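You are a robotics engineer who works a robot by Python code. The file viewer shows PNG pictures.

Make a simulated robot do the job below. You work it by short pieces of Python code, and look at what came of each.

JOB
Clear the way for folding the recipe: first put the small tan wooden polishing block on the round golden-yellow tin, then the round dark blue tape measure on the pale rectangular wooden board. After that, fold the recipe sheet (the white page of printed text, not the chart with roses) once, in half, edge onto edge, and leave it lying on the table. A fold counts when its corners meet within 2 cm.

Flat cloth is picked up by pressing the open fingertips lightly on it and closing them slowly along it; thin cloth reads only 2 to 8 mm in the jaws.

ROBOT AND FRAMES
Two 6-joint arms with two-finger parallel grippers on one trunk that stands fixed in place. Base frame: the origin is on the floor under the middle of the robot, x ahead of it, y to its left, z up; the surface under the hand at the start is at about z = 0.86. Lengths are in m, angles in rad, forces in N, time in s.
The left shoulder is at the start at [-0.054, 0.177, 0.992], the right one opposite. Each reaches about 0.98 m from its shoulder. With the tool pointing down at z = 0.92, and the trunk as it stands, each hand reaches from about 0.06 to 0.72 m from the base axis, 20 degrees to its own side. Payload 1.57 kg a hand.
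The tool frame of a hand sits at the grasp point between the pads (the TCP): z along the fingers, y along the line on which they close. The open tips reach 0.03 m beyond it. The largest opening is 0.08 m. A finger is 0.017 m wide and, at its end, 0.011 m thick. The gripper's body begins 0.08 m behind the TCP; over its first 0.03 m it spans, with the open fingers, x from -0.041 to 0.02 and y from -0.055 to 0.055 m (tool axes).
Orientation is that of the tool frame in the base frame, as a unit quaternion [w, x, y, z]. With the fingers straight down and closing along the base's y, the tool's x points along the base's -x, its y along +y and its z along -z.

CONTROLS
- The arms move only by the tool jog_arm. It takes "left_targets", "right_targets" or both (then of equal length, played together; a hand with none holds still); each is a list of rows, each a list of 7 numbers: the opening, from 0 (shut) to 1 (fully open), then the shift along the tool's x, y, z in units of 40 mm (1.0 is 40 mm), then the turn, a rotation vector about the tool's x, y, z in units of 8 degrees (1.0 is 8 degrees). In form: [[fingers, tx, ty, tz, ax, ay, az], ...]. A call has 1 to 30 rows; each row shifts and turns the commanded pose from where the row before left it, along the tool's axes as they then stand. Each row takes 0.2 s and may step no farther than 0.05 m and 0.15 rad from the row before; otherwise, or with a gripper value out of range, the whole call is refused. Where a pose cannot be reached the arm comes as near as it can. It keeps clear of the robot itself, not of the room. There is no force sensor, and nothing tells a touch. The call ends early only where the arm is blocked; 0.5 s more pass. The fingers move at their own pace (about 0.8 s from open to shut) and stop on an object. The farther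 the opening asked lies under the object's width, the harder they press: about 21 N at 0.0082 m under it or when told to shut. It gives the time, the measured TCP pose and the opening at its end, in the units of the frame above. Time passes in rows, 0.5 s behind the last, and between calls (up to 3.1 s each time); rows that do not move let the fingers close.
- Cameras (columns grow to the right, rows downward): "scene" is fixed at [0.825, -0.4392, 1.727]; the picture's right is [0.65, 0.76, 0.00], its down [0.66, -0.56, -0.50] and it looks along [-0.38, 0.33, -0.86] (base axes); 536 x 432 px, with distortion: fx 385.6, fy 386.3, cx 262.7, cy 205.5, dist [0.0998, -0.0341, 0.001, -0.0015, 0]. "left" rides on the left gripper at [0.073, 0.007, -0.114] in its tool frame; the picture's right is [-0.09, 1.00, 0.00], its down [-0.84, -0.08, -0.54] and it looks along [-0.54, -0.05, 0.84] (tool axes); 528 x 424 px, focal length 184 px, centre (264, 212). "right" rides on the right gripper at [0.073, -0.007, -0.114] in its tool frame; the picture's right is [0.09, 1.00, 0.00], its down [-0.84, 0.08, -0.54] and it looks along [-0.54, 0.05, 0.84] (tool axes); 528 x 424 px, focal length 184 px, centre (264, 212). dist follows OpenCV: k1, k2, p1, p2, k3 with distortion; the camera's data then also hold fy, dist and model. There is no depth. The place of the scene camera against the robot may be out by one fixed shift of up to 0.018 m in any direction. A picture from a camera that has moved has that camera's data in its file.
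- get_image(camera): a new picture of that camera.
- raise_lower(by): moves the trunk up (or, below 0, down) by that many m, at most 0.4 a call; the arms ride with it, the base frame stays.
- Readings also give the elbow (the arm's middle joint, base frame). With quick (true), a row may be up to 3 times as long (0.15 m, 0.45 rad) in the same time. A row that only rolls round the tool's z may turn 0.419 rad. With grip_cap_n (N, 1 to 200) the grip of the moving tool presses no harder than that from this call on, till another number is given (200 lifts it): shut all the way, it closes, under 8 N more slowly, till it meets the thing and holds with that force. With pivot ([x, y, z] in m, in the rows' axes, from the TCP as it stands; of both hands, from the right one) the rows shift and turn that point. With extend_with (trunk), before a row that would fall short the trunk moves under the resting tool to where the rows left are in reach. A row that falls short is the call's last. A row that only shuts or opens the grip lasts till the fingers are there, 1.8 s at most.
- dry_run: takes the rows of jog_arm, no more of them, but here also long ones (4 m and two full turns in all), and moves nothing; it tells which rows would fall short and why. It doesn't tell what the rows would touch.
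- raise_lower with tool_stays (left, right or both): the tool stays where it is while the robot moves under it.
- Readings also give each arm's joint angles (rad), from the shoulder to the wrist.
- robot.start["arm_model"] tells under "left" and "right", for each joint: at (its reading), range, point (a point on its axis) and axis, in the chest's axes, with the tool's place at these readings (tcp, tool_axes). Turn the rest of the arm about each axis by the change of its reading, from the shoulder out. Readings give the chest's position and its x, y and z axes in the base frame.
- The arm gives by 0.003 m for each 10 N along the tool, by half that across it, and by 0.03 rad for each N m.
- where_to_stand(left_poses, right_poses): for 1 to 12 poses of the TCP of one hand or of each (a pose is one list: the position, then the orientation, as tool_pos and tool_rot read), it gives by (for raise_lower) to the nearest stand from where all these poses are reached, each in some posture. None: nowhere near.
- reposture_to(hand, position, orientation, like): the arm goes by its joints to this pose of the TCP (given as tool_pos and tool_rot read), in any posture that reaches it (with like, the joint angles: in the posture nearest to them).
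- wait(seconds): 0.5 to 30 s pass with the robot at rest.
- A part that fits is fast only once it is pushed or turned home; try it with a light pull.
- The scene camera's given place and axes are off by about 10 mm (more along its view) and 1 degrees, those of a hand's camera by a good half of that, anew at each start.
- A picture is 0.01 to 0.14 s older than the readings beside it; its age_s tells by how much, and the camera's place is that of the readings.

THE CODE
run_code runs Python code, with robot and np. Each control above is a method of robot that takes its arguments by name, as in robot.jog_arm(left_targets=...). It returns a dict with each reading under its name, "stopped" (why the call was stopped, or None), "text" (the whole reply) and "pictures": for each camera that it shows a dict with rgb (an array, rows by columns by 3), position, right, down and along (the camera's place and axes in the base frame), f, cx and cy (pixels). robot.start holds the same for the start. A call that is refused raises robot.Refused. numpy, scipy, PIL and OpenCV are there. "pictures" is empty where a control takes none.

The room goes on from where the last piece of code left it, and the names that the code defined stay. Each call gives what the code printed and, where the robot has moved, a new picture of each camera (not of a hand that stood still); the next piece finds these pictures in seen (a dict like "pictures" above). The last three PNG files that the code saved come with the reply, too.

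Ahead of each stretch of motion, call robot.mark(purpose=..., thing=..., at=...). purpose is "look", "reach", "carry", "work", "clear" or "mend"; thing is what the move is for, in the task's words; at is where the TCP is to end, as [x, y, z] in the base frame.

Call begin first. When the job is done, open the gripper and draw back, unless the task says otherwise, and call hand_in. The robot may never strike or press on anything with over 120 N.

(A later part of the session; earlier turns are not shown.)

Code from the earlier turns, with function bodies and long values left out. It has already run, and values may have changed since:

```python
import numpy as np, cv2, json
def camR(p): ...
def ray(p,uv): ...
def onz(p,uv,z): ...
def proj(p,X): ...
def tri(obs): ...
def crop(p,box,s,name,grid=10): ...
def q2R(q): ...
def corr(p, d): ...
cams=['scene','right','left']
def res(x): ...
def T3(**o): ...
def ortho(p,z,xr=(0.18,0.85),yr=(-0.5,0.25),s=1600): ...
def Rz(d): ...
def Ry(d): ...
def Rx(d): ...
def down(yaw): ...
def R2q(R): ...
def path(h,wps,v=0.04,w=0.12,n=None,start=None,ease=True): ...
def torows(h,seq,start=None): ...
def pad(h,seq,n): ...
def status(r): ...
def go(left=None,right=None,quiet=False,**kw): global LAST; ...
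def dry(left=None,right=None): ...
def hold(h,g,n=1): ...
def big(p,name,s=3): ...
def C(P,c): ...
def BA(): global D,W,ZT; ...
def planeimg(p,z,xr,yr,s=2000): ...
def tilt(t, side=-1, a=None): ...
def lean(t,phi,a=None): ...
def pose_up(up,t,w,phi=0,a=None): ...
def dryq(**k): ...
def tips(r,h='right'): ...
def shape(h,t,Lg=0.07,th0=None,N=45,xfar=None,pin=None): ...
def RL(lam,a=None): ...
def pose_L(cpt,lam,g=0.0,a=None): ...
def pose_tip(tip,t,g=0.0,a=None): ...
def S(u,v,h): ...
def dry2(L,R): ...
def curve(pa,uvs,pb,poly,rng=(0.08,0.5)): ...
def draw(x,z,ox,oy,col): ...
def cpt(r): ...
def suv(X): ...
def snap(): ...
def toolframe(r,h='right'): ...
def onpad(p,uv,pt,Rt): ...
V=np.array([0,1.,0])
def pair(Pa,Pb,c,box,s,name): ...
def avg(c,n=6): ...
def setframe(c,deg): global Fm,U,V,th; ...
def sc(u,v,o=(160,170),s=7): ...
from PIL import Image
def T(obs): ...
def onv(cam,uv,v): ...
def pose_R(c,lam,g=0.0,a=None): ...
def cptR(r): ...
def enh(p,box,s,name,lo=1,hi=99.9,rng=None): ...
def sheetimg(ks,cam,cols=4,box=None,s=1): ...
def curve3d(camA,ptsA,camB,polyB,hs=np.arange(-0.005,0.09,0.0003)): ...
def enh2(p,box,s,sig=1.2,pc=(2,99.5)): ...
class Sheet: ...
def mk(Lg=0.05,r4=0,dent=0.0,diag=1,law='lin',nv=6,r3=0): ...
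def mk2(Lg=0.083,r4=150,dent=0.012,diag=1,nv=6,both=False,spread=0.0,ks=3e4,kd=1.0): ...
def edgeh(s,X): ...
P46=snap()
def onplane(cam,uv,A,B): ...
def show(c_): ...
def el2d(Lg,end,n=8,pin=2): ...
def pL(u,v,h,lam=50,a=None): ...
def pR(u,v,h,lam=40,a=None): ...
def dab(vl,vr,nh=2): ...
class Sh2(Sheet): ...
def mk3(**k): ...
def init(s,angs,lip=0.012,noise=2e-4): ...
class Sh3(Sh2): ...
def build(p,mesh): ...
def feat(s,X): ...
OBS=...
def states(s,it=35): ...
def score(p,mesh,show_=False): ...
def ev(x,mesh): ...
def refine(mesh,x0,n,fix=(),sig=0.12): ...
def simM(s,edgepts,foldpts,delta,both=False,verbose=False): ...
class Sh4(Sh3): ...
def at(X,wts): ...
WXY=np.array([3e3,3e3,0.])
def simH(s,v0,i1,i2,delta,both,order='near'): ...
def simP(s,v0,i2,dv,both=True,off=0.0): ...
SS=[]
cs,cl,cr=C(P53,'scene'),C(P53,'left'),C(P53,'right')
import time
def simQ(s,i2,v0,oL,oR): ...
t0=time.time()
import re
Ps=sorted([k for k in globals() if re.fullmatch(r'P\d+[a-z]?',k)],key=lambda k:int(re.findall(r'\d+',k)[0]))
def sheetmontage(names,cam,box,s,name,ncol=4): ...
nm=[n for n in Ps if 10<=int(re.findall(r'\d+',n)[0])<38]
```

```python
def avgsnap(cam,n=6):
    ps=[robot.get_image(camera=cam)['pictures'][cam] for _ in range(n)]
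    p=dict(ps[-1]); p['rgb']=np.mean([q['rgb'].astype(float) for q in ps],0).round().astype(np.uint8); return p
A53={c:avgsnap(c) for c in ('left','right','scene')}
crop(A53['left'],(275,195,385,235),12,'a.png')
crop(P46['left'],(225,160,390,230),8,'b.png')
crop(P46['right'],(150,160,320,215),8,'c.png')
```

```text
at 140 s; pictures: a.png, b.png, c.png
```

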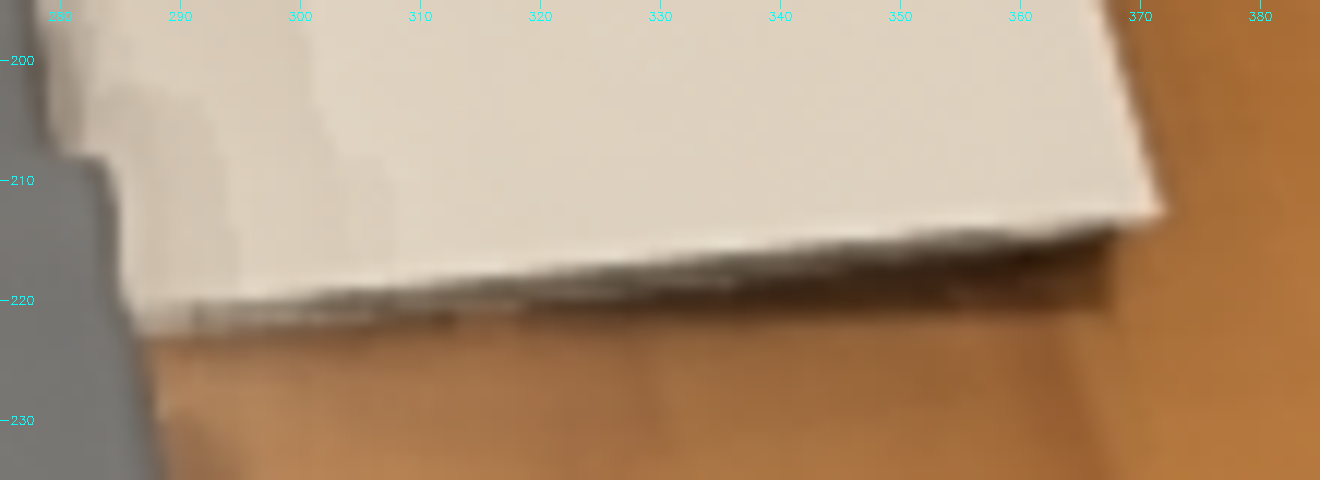

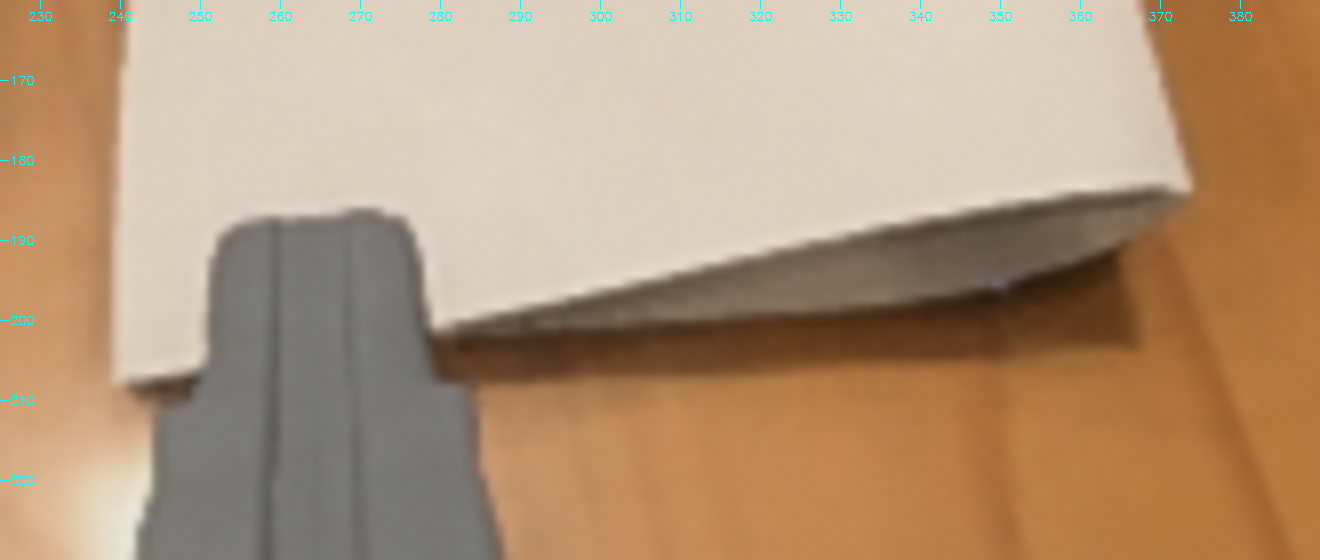

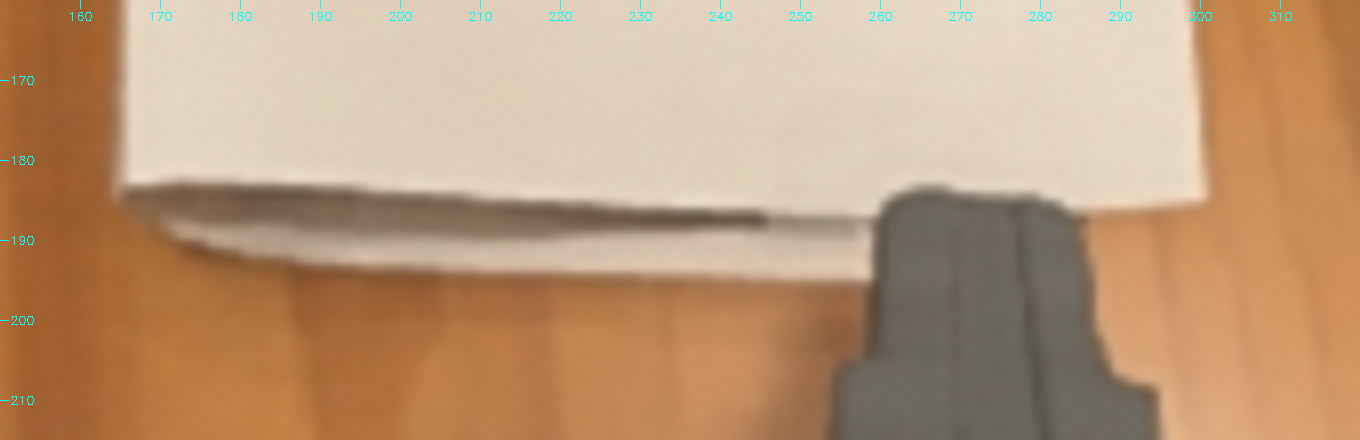

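```python
tl=pL(-0.058,0.085,0.012); tr=pR(-0.060,-0.085,0.012)
robot.mark(purpose="clear",thing="recipe sheet: ease the fingertips off the fold",at=[float(x) for x in tr[0]])
r=go(left=path('left',[tl],n=10,ease=False),right=path('right',[tr],n=10,ease=False))
print(suv(cptR(r)), suv(cpt(r)))
P54=snap()
crop(P54['scene'],(160,170,300,300),6,'a.png')
crop(P54['left'],(160,0,420,260),4,'b.png')
crop(P54['right'],(130,0,390,260),4,'c.png')
```

```text
left pos [ 0.4613 -0.1322  0.8976] err [ 2.4  0.1 -0.2] rot err [-0.09 -0.04 -0.14] w 0.0001 q [-0.264, 0.532, 0.0, 2.152, 0.848, 1.361, 1.566]
right pos [ 0.438  -0.3324  0.8991] err [ 2.3 -1.2 -1.3] rot err [-0.01 -0.24 -0.11] w 0.0 q [0.572, 0.522, 0.0, 2.082, 0.702, 1.768, 1.124]
t 142.3 stopped None chest [-0.0848, -0.0006, 0.9972]
[-0.0574 -0.0859  0.0107] [-0.0557  0.0853  0.0118]
at 142 s; pictures: scene, right, left, a.png, b.png, c.png
```

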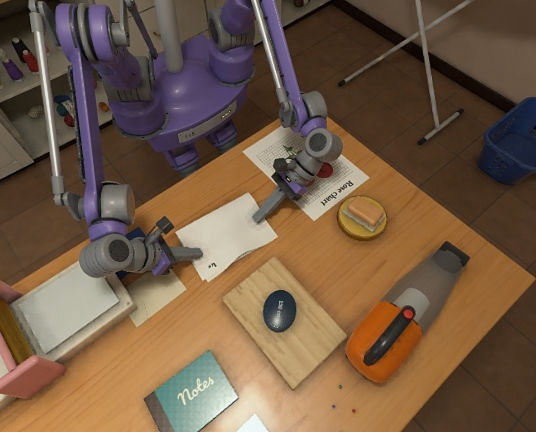

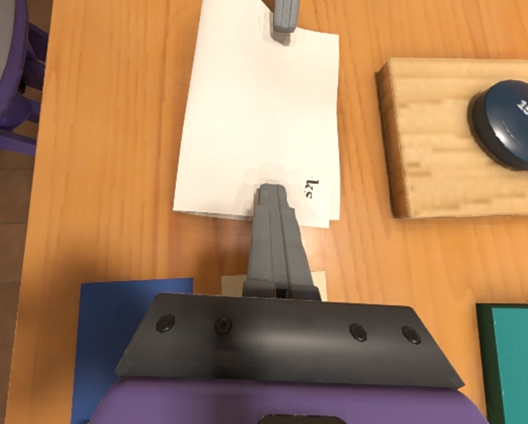

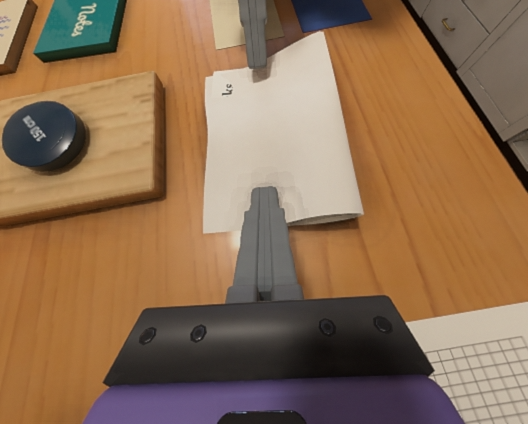

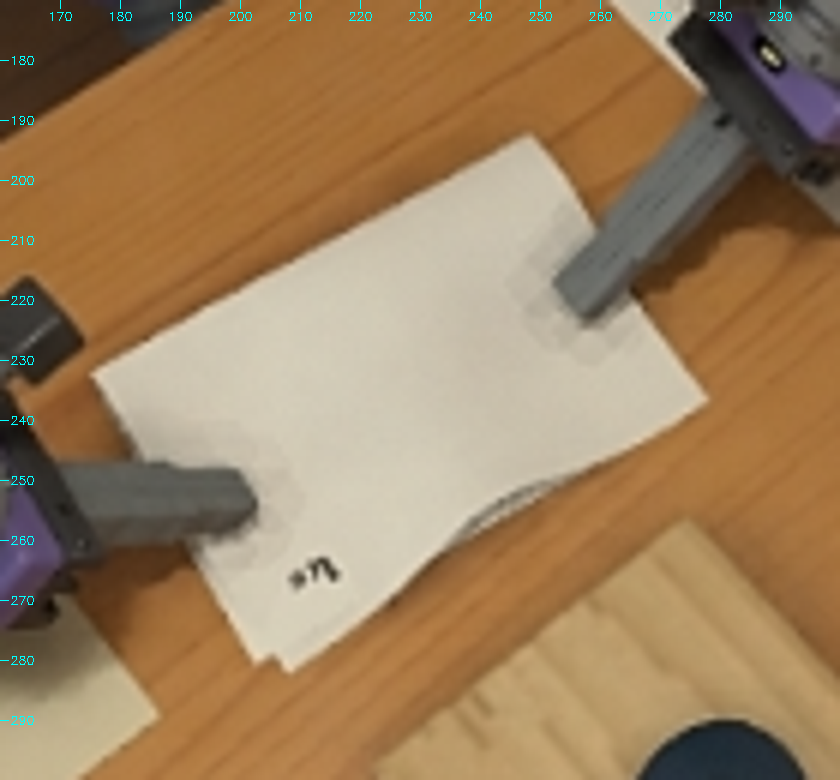

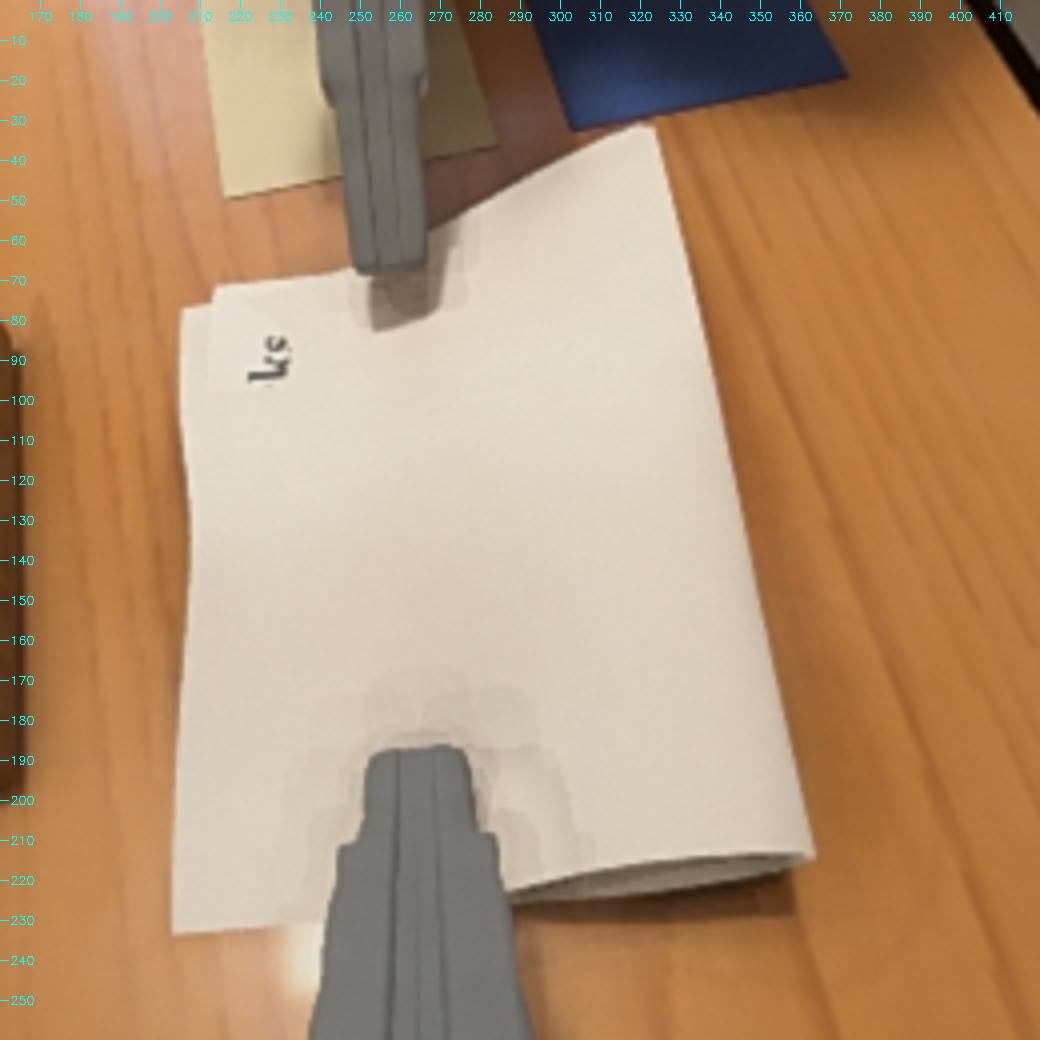

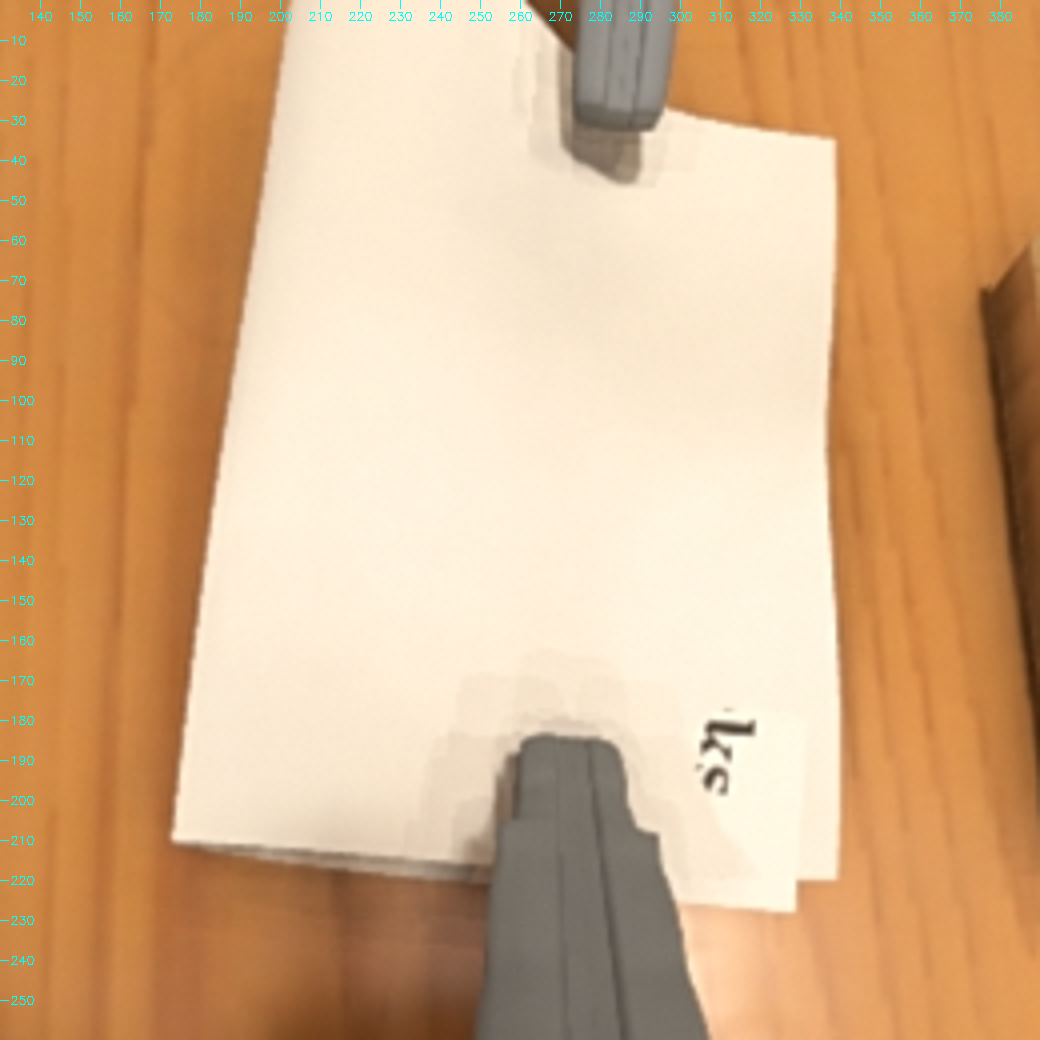

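```python
cs,cl,cr=C(P54,'scene'),C(P54,'left'),C(P54,'right')
print('fold R',T([(cs,(175.3,232.3)),(cl,(323,31.5)),(cr,(173,210))]))
print('fold L',T([(cs,(248.5,192.3)),(cl,(363.5,214))]))
print('flap R',T([(cs,(208,282)),(cl,(205.3,77)),(cr,(339.5,219.5))]))
print('bot R',T([(cs,(202.3,280.7)),(cl,(213.8,71.5)),(cr,(329,227.7))]))
print('flap L',T([(cs,(278,236.3)),(cl,(203,233.3)),(cr,(339,34.7))]))
P55=snap()
print([np.abs(cv2.GaussianBlur(P55[c]['rgb'].astype(float),(0,0),1.5)-cv2.GaussianBlur(P54[c]['rgb'].astype(float),(0,0),1.5)).max() for c in cams])
```

```text
fold R (array([-0.1333, -0.1022,  0.0284]), ([array([0.2, 0. ]), array([ 0.1, -0.1]), array([-0.3,  0.5])],))
fold L (array([-0.1318,  0.1084,  0.0269]), ([array([0.1, 0.1]), array([ 0.6, -0.2])],))
flap R (array([ 0.0103, -0.0965, -0.001 ]), ([array([0.2, 0.1]), array([ 0.1, -0.5]), array([-0.4,  0. ])],))
bot R (array([-0.0001, -0.1054, -0.0014]), ([array([0.4, 0.1]), array([-0.2, -0.6]), array([-0.9,  0.4])],))
flap L (array([ 0.0057,  0.1074, -0.0003]), ([array([0.3, 0.3]), array([-0.1, -0.7]), array([-0.9, -0.7])],))
[np.float64(1.5548207513382124), np.float64(4.103223678117075), np.float64(15.443873163388588)]
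at 142 s; pictures: none, as the robot has not moved
```

```python
tl=pL(-0.058,0.085,0.036); tr=pR(-0.060,-0.085,0.036)
robot.mark(purpose="clear",thing="recipe sheet: ease the fingertips off the fold",at=[float(x) for x in tr[0]])
r=go(left=path('left',[tl],n=12,ease=False),right=path('right',[tr],n=12,ease=False))
print(suv(cptR(r)), suv(cpt(r)))
P56=snap()
crop(P56['scene'],(160,170,300,300),6,'a.png')
crop(P56['left'],(160,0,420,260),4,'b.png')
crop(P56['right'],(130,0,390,260),4,'c.png')
```

```text
left pos [ 0.4601 -0.1311  0.9208] err [ 1.2  1.2 -1. ] rot err [ 0.06 -0.05 -0.14] w 0.0001 q [-0.265, 0.487, 0.0, 2.094, 0.848, 1.36, 1.566]
right pos [ 0.4384 -0.3329  0.924 ] err [ 2.7 -1.7 -0.4] rot err [-0.19 -0.26 -0.04] w 0.0 q [0.576, 0.483, 0.0, 2.021, 0.702, 1.77, 1.121]
t 145.0 stopped None chest [-0.0848, -0.0006, 0.9972]
[-0.057  -0.0865  0.0355] [-0.057   0.0863  0.035 ]
at 145 s; pictures: scene, right, left, a.png, b.png, c.png
```

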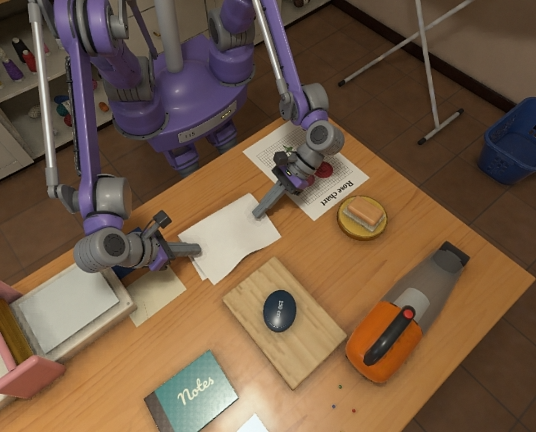

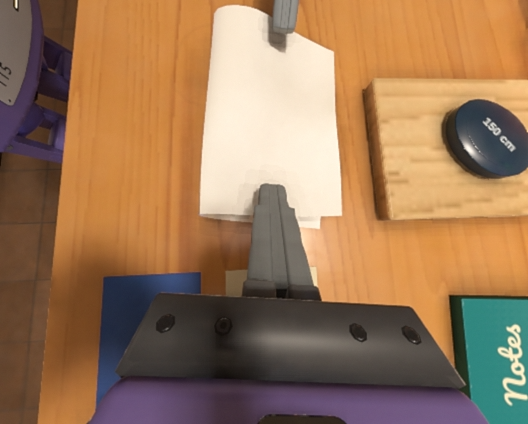

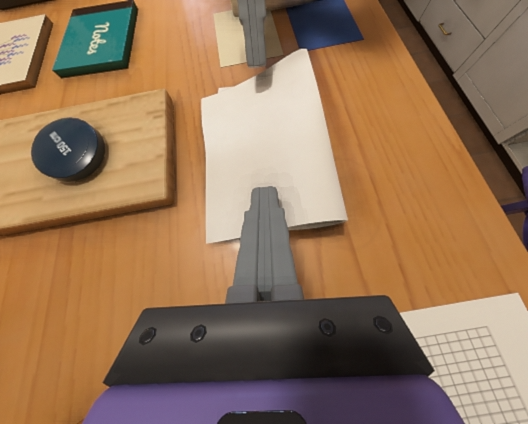

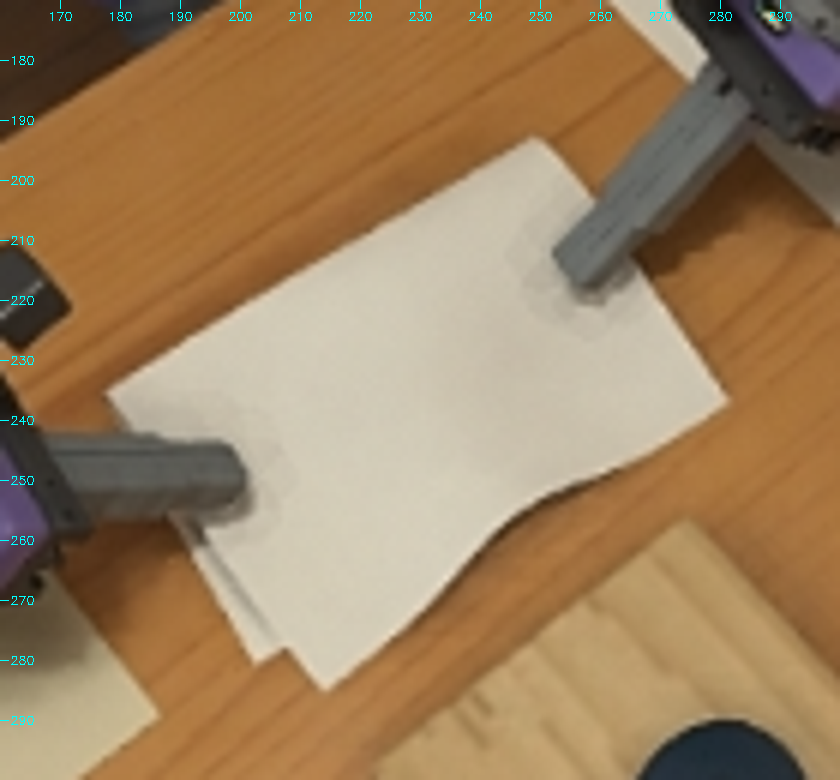

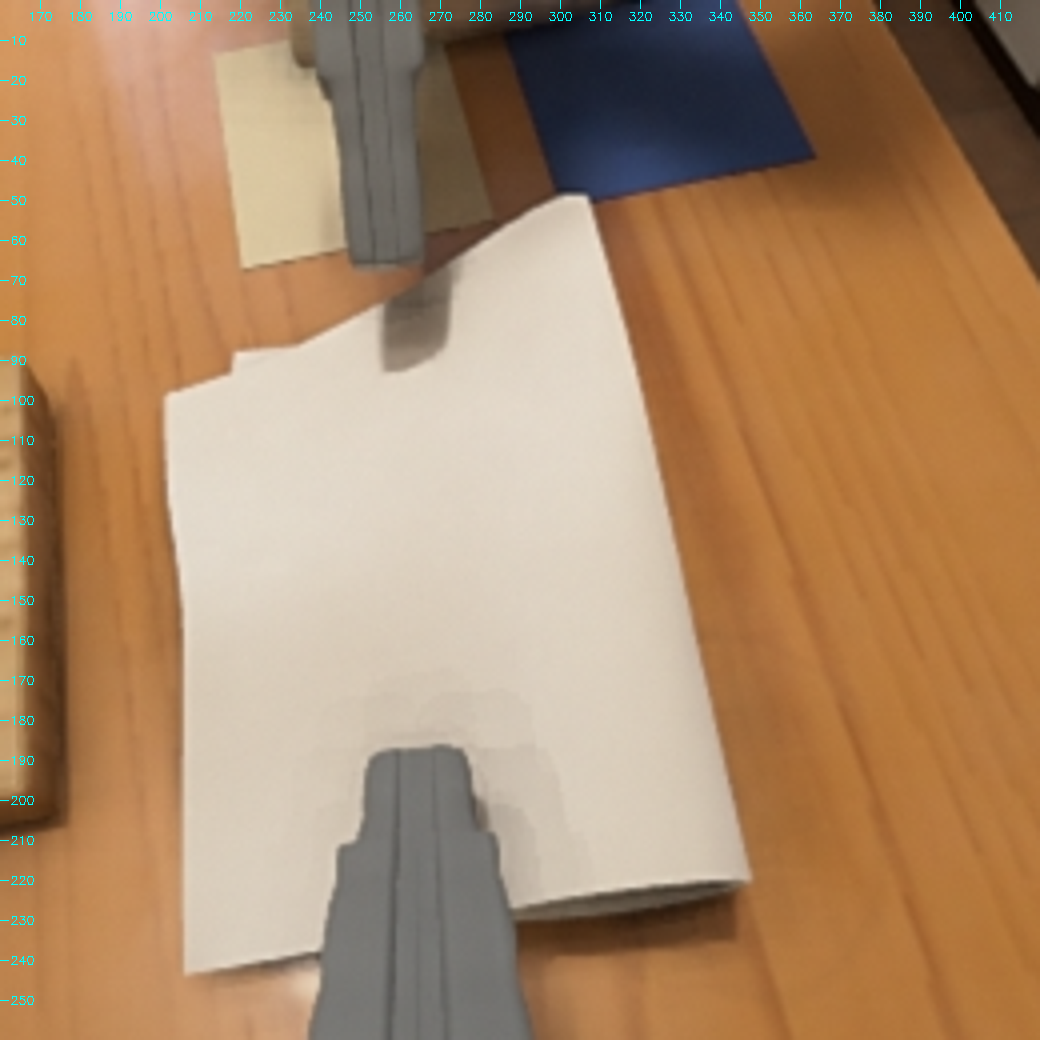

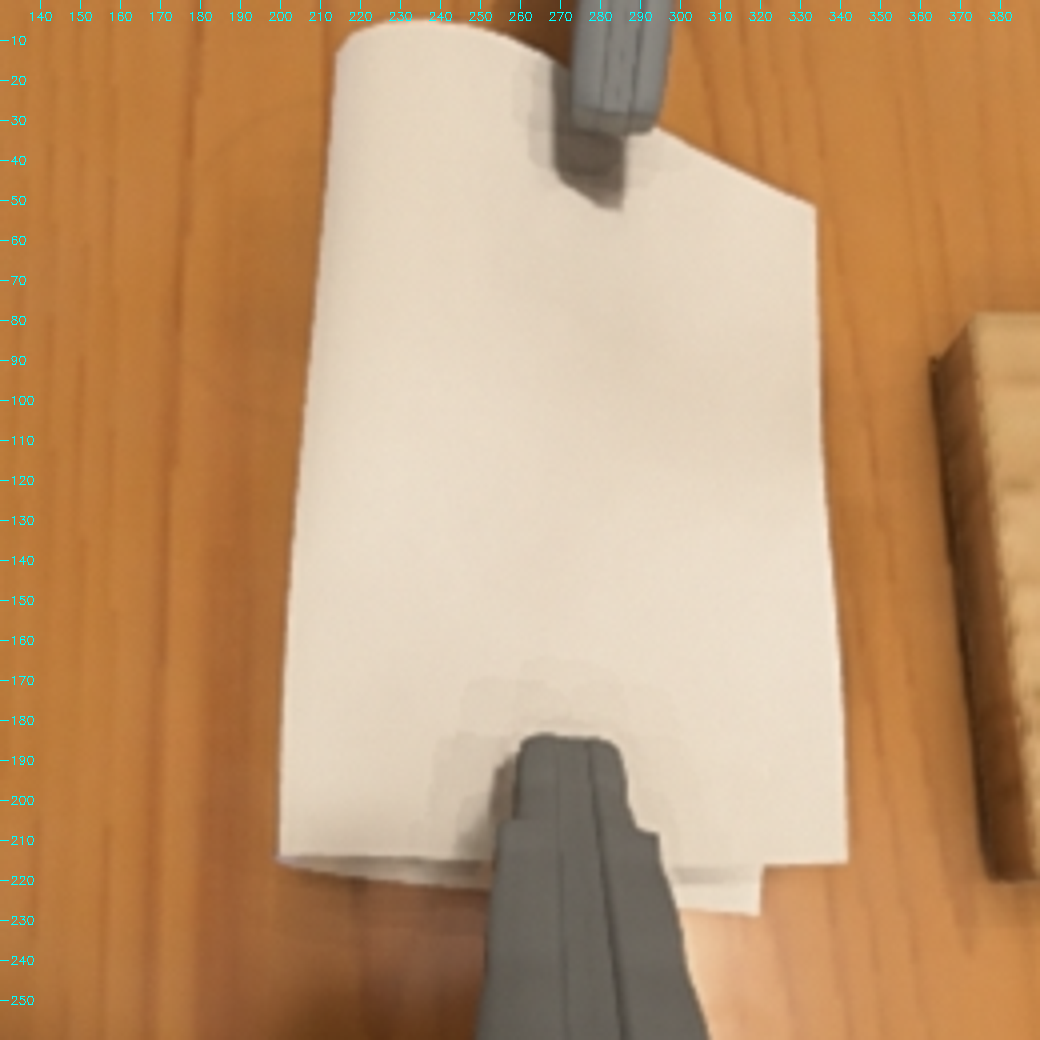

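```python
cs,cl,cr=C(P56,'scene'),C(P56,'left'),C(P56,'right')
print('fold R',T([(cs,(177.7,235.5)),(cl,(306.5,49)),(cr,(199.7,214.5))]))
print('fold L',T([(cs,(249.5,192.7)),(cl,(347.3,220.3))]))
print('flap R',T([(cs,(214.2,285.2)),(cl,(201,98.5)),(cr,(342,215.3))]))
print('bot R',T([(cs,(202.3,280.7)),(cl,(218.3,88)),(cr,(320,228.5))]))
print('flap L',T([(cs,(281.3,236.7)),(cl,(206,243.3)),(cr,(334,51.5))]))
P57=snap()
print([np.abs(cv2.GaussianBlur(P57[c]['rgb'].astype(float),(0,0),1.5)-cv2.GaussianBlur(P56[c]['rgb'].astype(float),(0,0),1.5)).max() for c in cams])
# far (left) side edge seen from right cam and right side edge from left cam
pl=[(334,51.5),(315,42.5),(295,32),(268,15),(255,9),(245,6),(235,5),(225,6),(217,9.5),(214,14)]
print(np.round(np.array([suv(onv(cr,p,0.110)) if False else suv((lambda o,d:o+d*((0.110-suv(o)[1])/(d@V)))(np.array(cr['position']),ray(cr,p))) for p in pl])*1e3))
pr=[(201,98.5),(218,93.5),(235,86),(255,75),(275,63),(290,54),(300,48.5),(306.5,49)]
vs=np.linspace(-0.090,-0.097,len(pr))
print(np.round(np.array([suv((lambda o,d:o+d*((vv-suv(o)[1])/(d@V)))(np.array(cl['position']),ray(cl,p))) for p,vv in zip(pr,vs)])*1e3))
```

```text
fold R (array([-0.1171, -0.1023,  0.0374]), ([array([0.1, 0.1]), array([-0.9,  0.3]), array([-1.7, -0.1])],))
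fold L (array([-0.1257,  0.1074,  0.0347]), ([array([-0.1, -0.1]), array([-0.3,  0.1])],))
flap R (array([ 0.0248, -0.0889,  0.0007]), ([array([-0.1, -0.1]), array([-0.7,  0.1]), array([-0.6,  0.1])],))
bot R (array([ 0.0004, -0.1055,  0.0007]), ([array([ 0.4, -0.1]), array([-0.6, -0.3]), array([-1.1,  0.6])],))
flap L (array([0.0111, 0.1127, 0.0009]), ([array([-0.1,  0.2]), array([-0.9,  0.1]), array([-1. , -0.3])],))
[np.float64(1.6150554394089482), np.float64(38.73090635234854), np.float64(8.398420133988793)]
[[  11.  110.    3.]
 [ -14.  110.   11.]
 [ -40.  110.   19.]
 [ -71.  110.   32.]
 [ -84.  110.   36.]
 [ -94.  110.   37.]
 [-104.  110.   37.]
 [-115.  110.   35.]
 [-123.  110.   31.]
 [-127.  110.   27.]]
[[  24.  -90.   -0.]
 [  -1.  -91.    4.]
 [ -26.  -92.   11.]
 [ -54.  -93.   21.]
 [ -80.  -94.   32.]
 [ -98.  -95.   39.]
 [-109.  -96.   43.]
 [-117.  -97.   41.]]
at 145 s; pictures: none, as the robot has not moved
```

```python
P58=snap()
def dimg(a,b,box,s):
    A=np.array(Image.fromarray(a['rgb']).convert('L')).astype(float); B=np.array(Image.fromarray(b['rgb']).convert('L')).astype(float)
    d=np.clip(128+2.5*(B-A),0,255).astype(np.uint8); im=Image.fromarray(d).crop(box); return np.array(im.resize((im.width*s,im.height*s),Image.BICUBIC))
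Image.fromarray(np.vstack([np.hstack([dimg(P56[c],P57[c],(160,0,400,260),3),dimg(P57[c],P58[c],(160,0,400,260),3)]) for c in ('left','right')])).save('a.png')
print([ (k,P58['right'][k]) for k in P58['right'] if k!='rgb'])
print([ (k,P56['right'][k]) for k in P56['right'] if k!='rgb'])
def enhance(p,box,s,name,lo=None,hi=None):
    g=np.array(Image.fromarray(p['rgb']).convert('L')).astype(float); sub=g[box[1]:box[3],box[0]:box[2]]
    m=p['rgb'][box[1]:box[3],box[0]:box[2],2]>150
    lo=lo or np.percentile(sub[m],2); hi=hi or np.percentile(sub[m],99.5)
    im=Image.fromarray(np.clip((cv2.GaussianBlur(sub,(0,0),0.8)-lo)/(hi-lo)*255,0,255).astype(np.uint8)); im.resize((im.width*s,im.height*s),Image.BICUBIC).save(name)
A58={c:avgsnap(c,8) for c in cams}
enhance(A58['scene'],(160,170,300,300),6,'b.png')
enhance(A58['right'],(170,0,370,240),4,'c.png')
```

```text
[('position', array([ 0.4295, -0.3494,  1.0564])), ('right', array([ 0.9974, -0.0339,  0.0636])), ('down', array([-0.026 , -0.9922, -0.1216])), ('along', array([ 0.0673,  0.1196, -0.9905])), ('f', 184.0), ('cx', 264.0), ('cy', 212.0), ('age_s', 0.04)]
[('position', array([ 0.4295, -0.3494,  1.0564])), ('right', array([ 0.9974, -0.0339,  0.0636])), ('down', array([-0.026 , -0.9922, -0.1216])), ('along', array([ 0.0673,  0.1196, -0.9905])), ('f', 184.0), ('cx', 264.0), ('cy', 212.0), ('age_s', 0.04)]
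at 145 s; pictures: a.png, b.png, c.png
```

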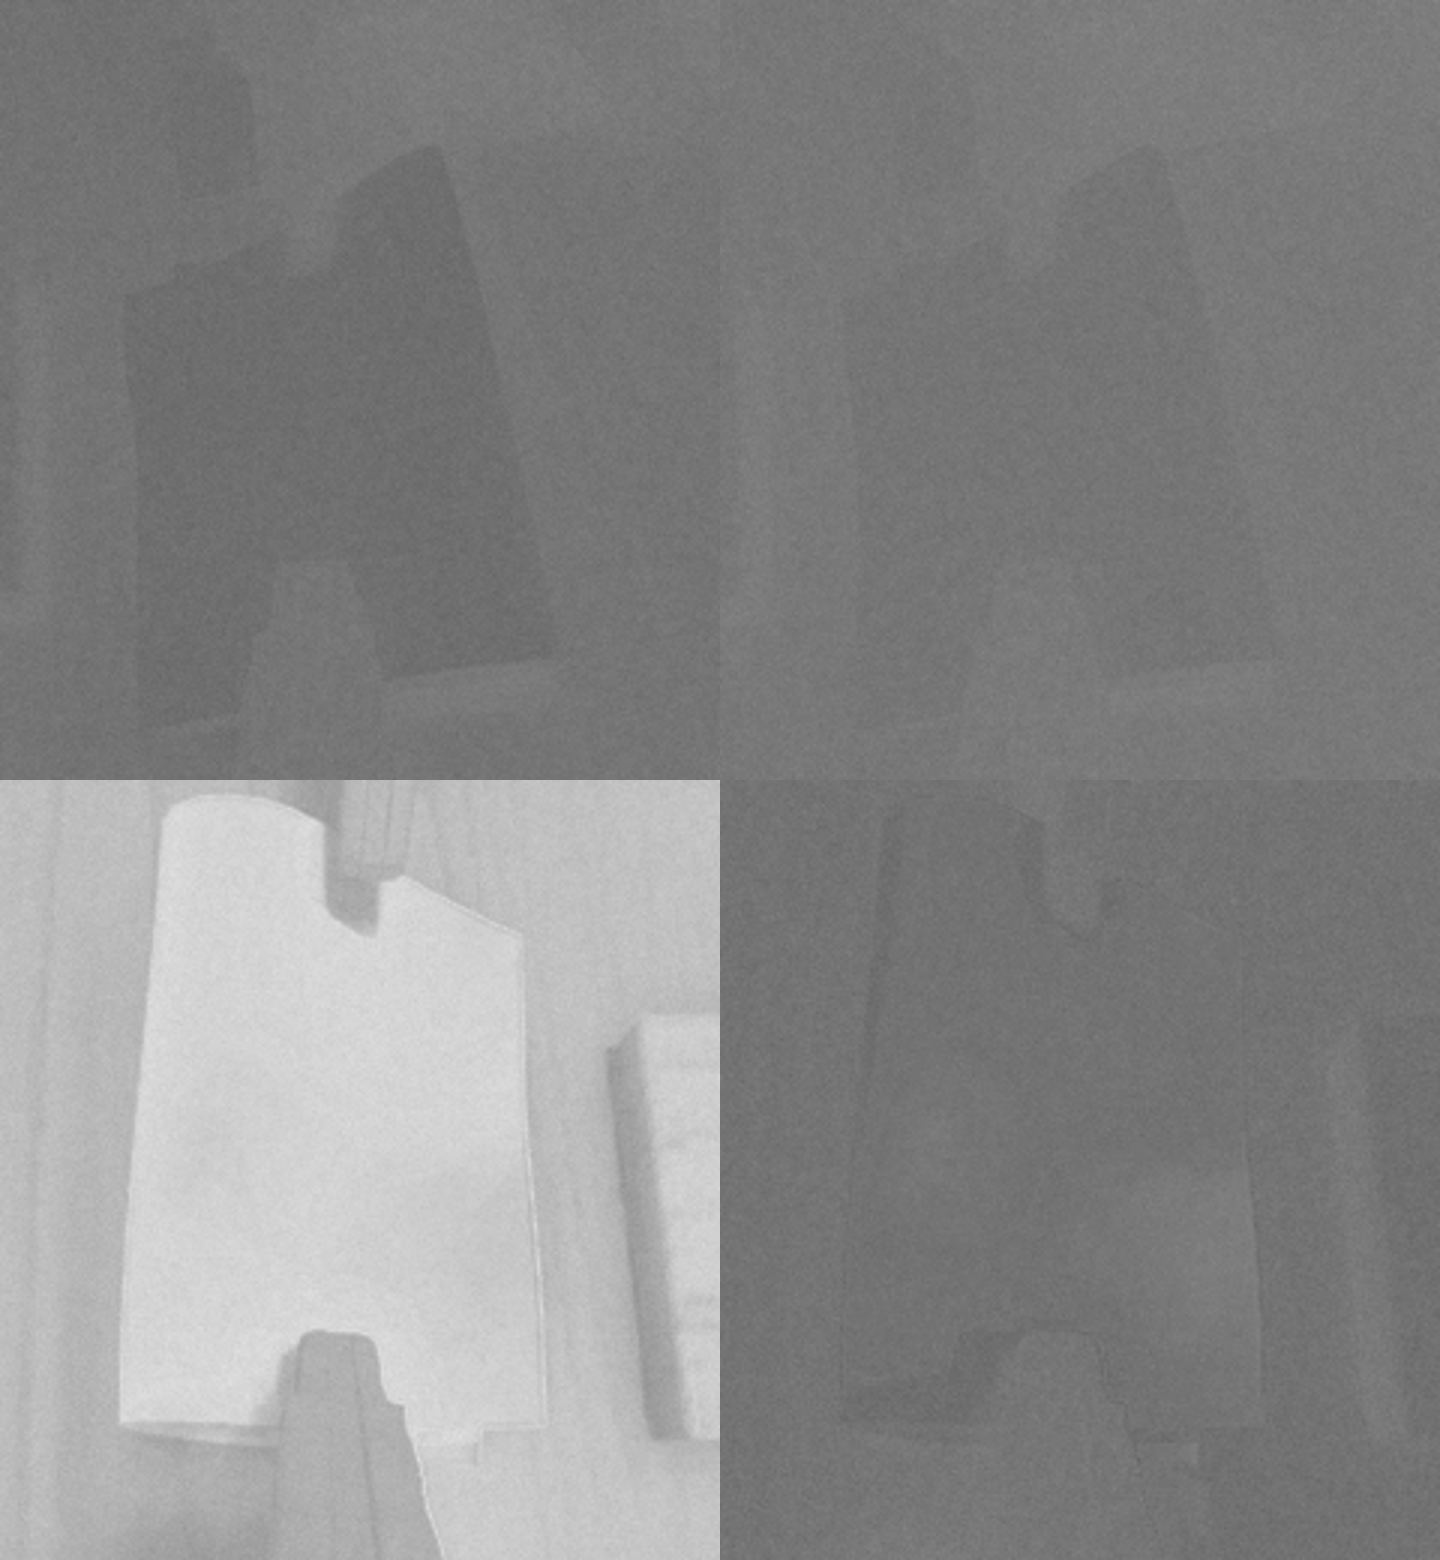

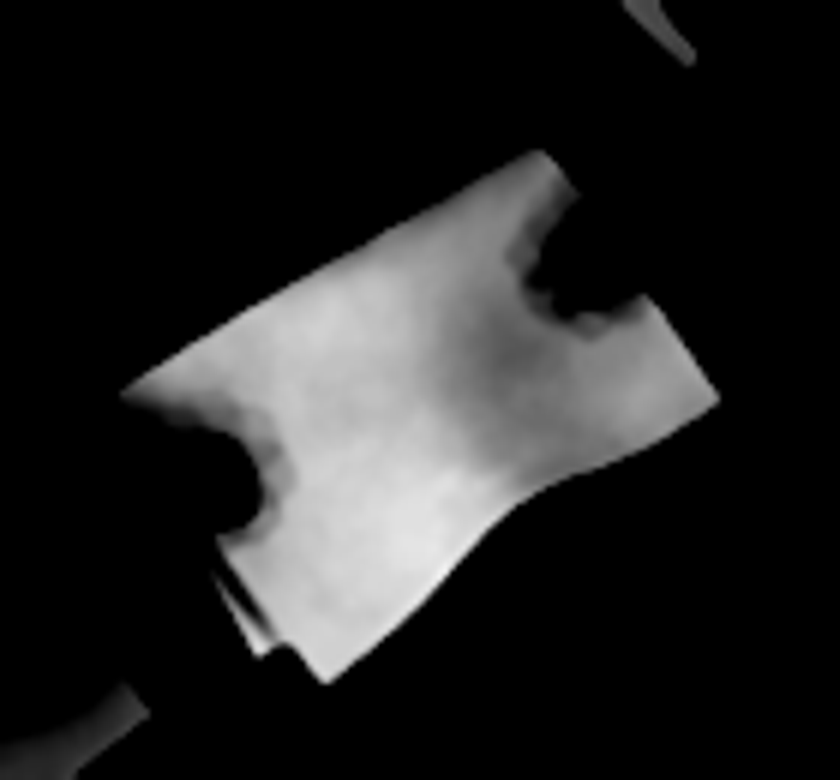

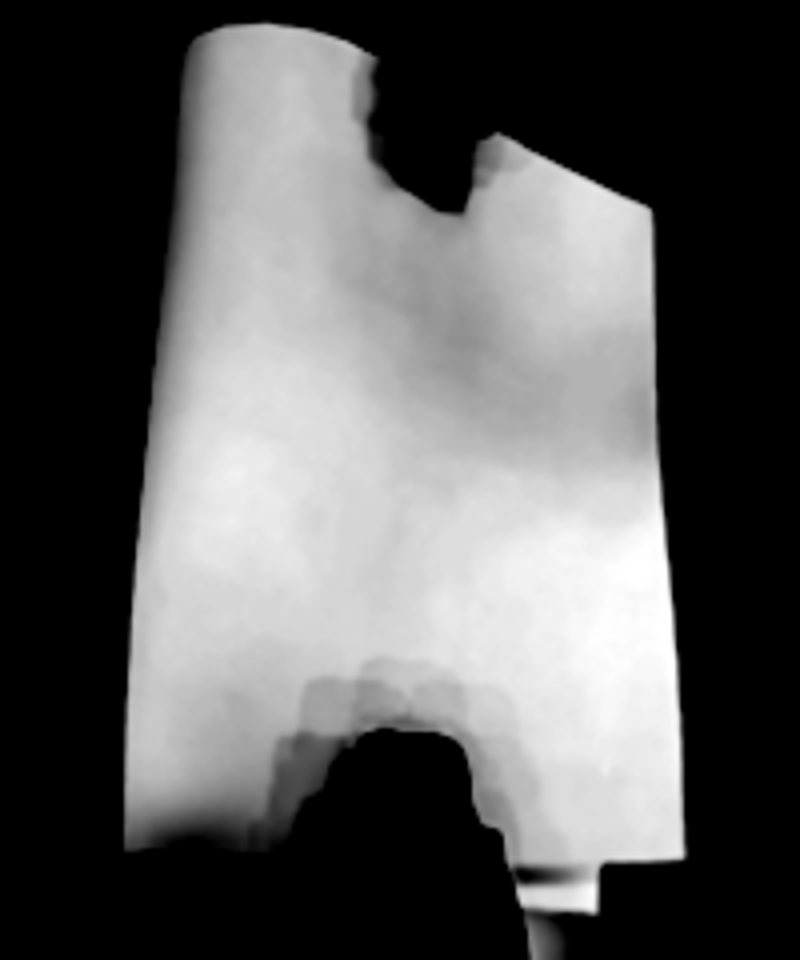

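```python
from scipy.ndimage import map_coordinates
def edgepts(p,a,b,n=21,half=12,sign=1):
    """subpixel white/wood boundary along normals of segment a->b (blue channel)"""
    g=p['rgb'][...,2].astype(float); a=np.array(a,float); b=np.array(b,float); t=(b-a)/np.linalg.norm(b-a); nn=np.array([t[1],-t[0]])*sign
    out=[]
    for f in np.linspace(0.02,0.98,n):
        c=a+(b-a)*f; s_=np.arange(-half,half,0.1); xy=c+s_[:,None]*nn
        v=map_coordinates(g,[xy[:,1]-0.5,xy[:,0]-0.5],order=1); hi=np.median(v[:20]); lo=np.median(v[-20:]); k=np.argmax(v<(hi+lo)/2); out.append(xy[k])
    return np.array(out)
cs,cl,cr=C(A58,'scene'),C(A58,'left'),C(A58,'right')
es=edgepts(A58['scene'],(214.2,285.2),(281.3,236.7),n=25,half=12,sign=-1)
er=edgepts(A58['right'],(342,215.3),(334,51.5),n=40,half=10,sign=-1)
el=edgepts(A58['left'],(201,98.5),(206,243.3),n=40,half=10,sign=-1)
print(np.round(es[::4],1),np.round(er[::6],1),np.round(el[::6],1))
print(np.round(curve3d(cs,es,cr,er)*[1e3,1e3,1e3,1],1))
print(np.round(curve3d(cs,es,cl,el)*[1e3,1e3,1e3,1],1))
```

```text
[[215.6 284.3]
 [225.9 275.9]
 [235.4 266.4]
 [244.7 256.7]
 [256.4 250.3]
 [269.  245.1]
 [280.2 238. ]] [[342.  212. ]
 [341.4 187.8]
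 [340.2 163.6]
 [338.  139.5]
 [335.9 115.3]
 [335.1  91.1]
 [334.5  66.9]] [[201.  101.4]
 [201.7 122.8]
 [204.7 144.1]
 [205.8 165.5]
 [205.9 186.9]
 [205.6 208.3]
 [205.6 229.7]]
[[ 25.2 -85.    0.7   0.1]
 [ 24.7 -77.6   1.3   0.2]
 [ 24.  -70.1   2.2   0.1]
 [ 23.4 -62.6   2.8   0.2]
 [ 22.3 -55.1   4.    0.1]
 [ 21.5 -47.6   5.2   0. ]
 [ 20.2 -40.1   6.1   0. ]
 [ 18.7 -32.7   8.2   0.2]
 [ 17.1 -25.2  10.    0.1]
 [ 15.4 -17.7  11.8   0.1]
 [ 13.9 -10.1  13.3   0.1]
 [ 11.9  -2.6  15.1   0.1]
 [ 10.9   5.2  16.    0.2]
 [ 10.2  13.3  15.7   0.1]
 [  9.8  21.5  15.1   0.1]
 [ 10.3  30.1  12.7   0.2]
 [ 10.6  38.7  11.2   0.1]
 [ 11.9  47.6   8.2   0.2]
 [ 12.4  56.4   6.4   0.1]
 [ 13.1  65.3   4.3   0.1]
 [ 13.2  74.1   2.8   0.1]
 [ 13.   82.8   1.9   0.2]
 [ 12.9  91.3   1.9   0.1]
 [ 12.7 100.2   1.    0.1]
 [ 11.9 108.9   0.7   0.8]]
[[ 24.5 -84.8  -1.4   0. ]
 [ 23.9 -77.4  -0.8   0.1]
 [ 23.1 -69.9  -0.2   0.1]
 [ 22.4 -62.3   0.1   0. ]
 [ 21.4 -54.8   1.6   0.1]
 [ 20.4 -47.3   2.5   0.1]
 [ 19.4 -39.8   4.    0.2]
 [ 17.7 -32.3   5.5   0.1]
 [ 15.9 -24.7   7.    0.1]
 [ 14.1 -17.2   8.5   0.1]
 [ 12.8  -9.7  10.6   0.1]
 [ 10.9  -2.1  12.4   0.1]
 [  9.7   5.8  13.    0.1]
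 [  9.1  13.8  13.    0.1]
 [  8.9  22.   12.7   0.1]
 [  9.2  30.7  10.    0.2]
 [  9.7  39.2   8.8   0.2]
 [ 10.6  48.4   4.9   0.1]
 [ 11.3  57.1   3.4   0. ]
 [ 11.9  66.    1.3   0.1]
 [ 12.1  74.8   0.1   0.1]
 [ 12.   83.5  -0.5   0.2]
 [ 11.9  92.   -0.5   0.1]
 [ 11.5 101.1  -2.    0.2]
 [ 11.2 109.5  -1.1   0.3]]
at 145 s; pictures: none, as the robot has not moved
```

```python
sheetmontage(['P10','P11','P12','P13','P19','P22','P26','P27','P28'],'scene',(150,135,250,225),5,'a.png',ncol=3)
sheetmontage(['P22','P25','P26','P27','P28','P29'],'left',(330,0,528,200),2.6,'b.png',ncol=3)
sheetmontage(['P10','P11','P12','P26','P27','P28'],'right',(190,90,390,290),2.6,'c.png',ncol=3)
```

```text
at 145 s; pictures: a.png, b.png, c.png
```

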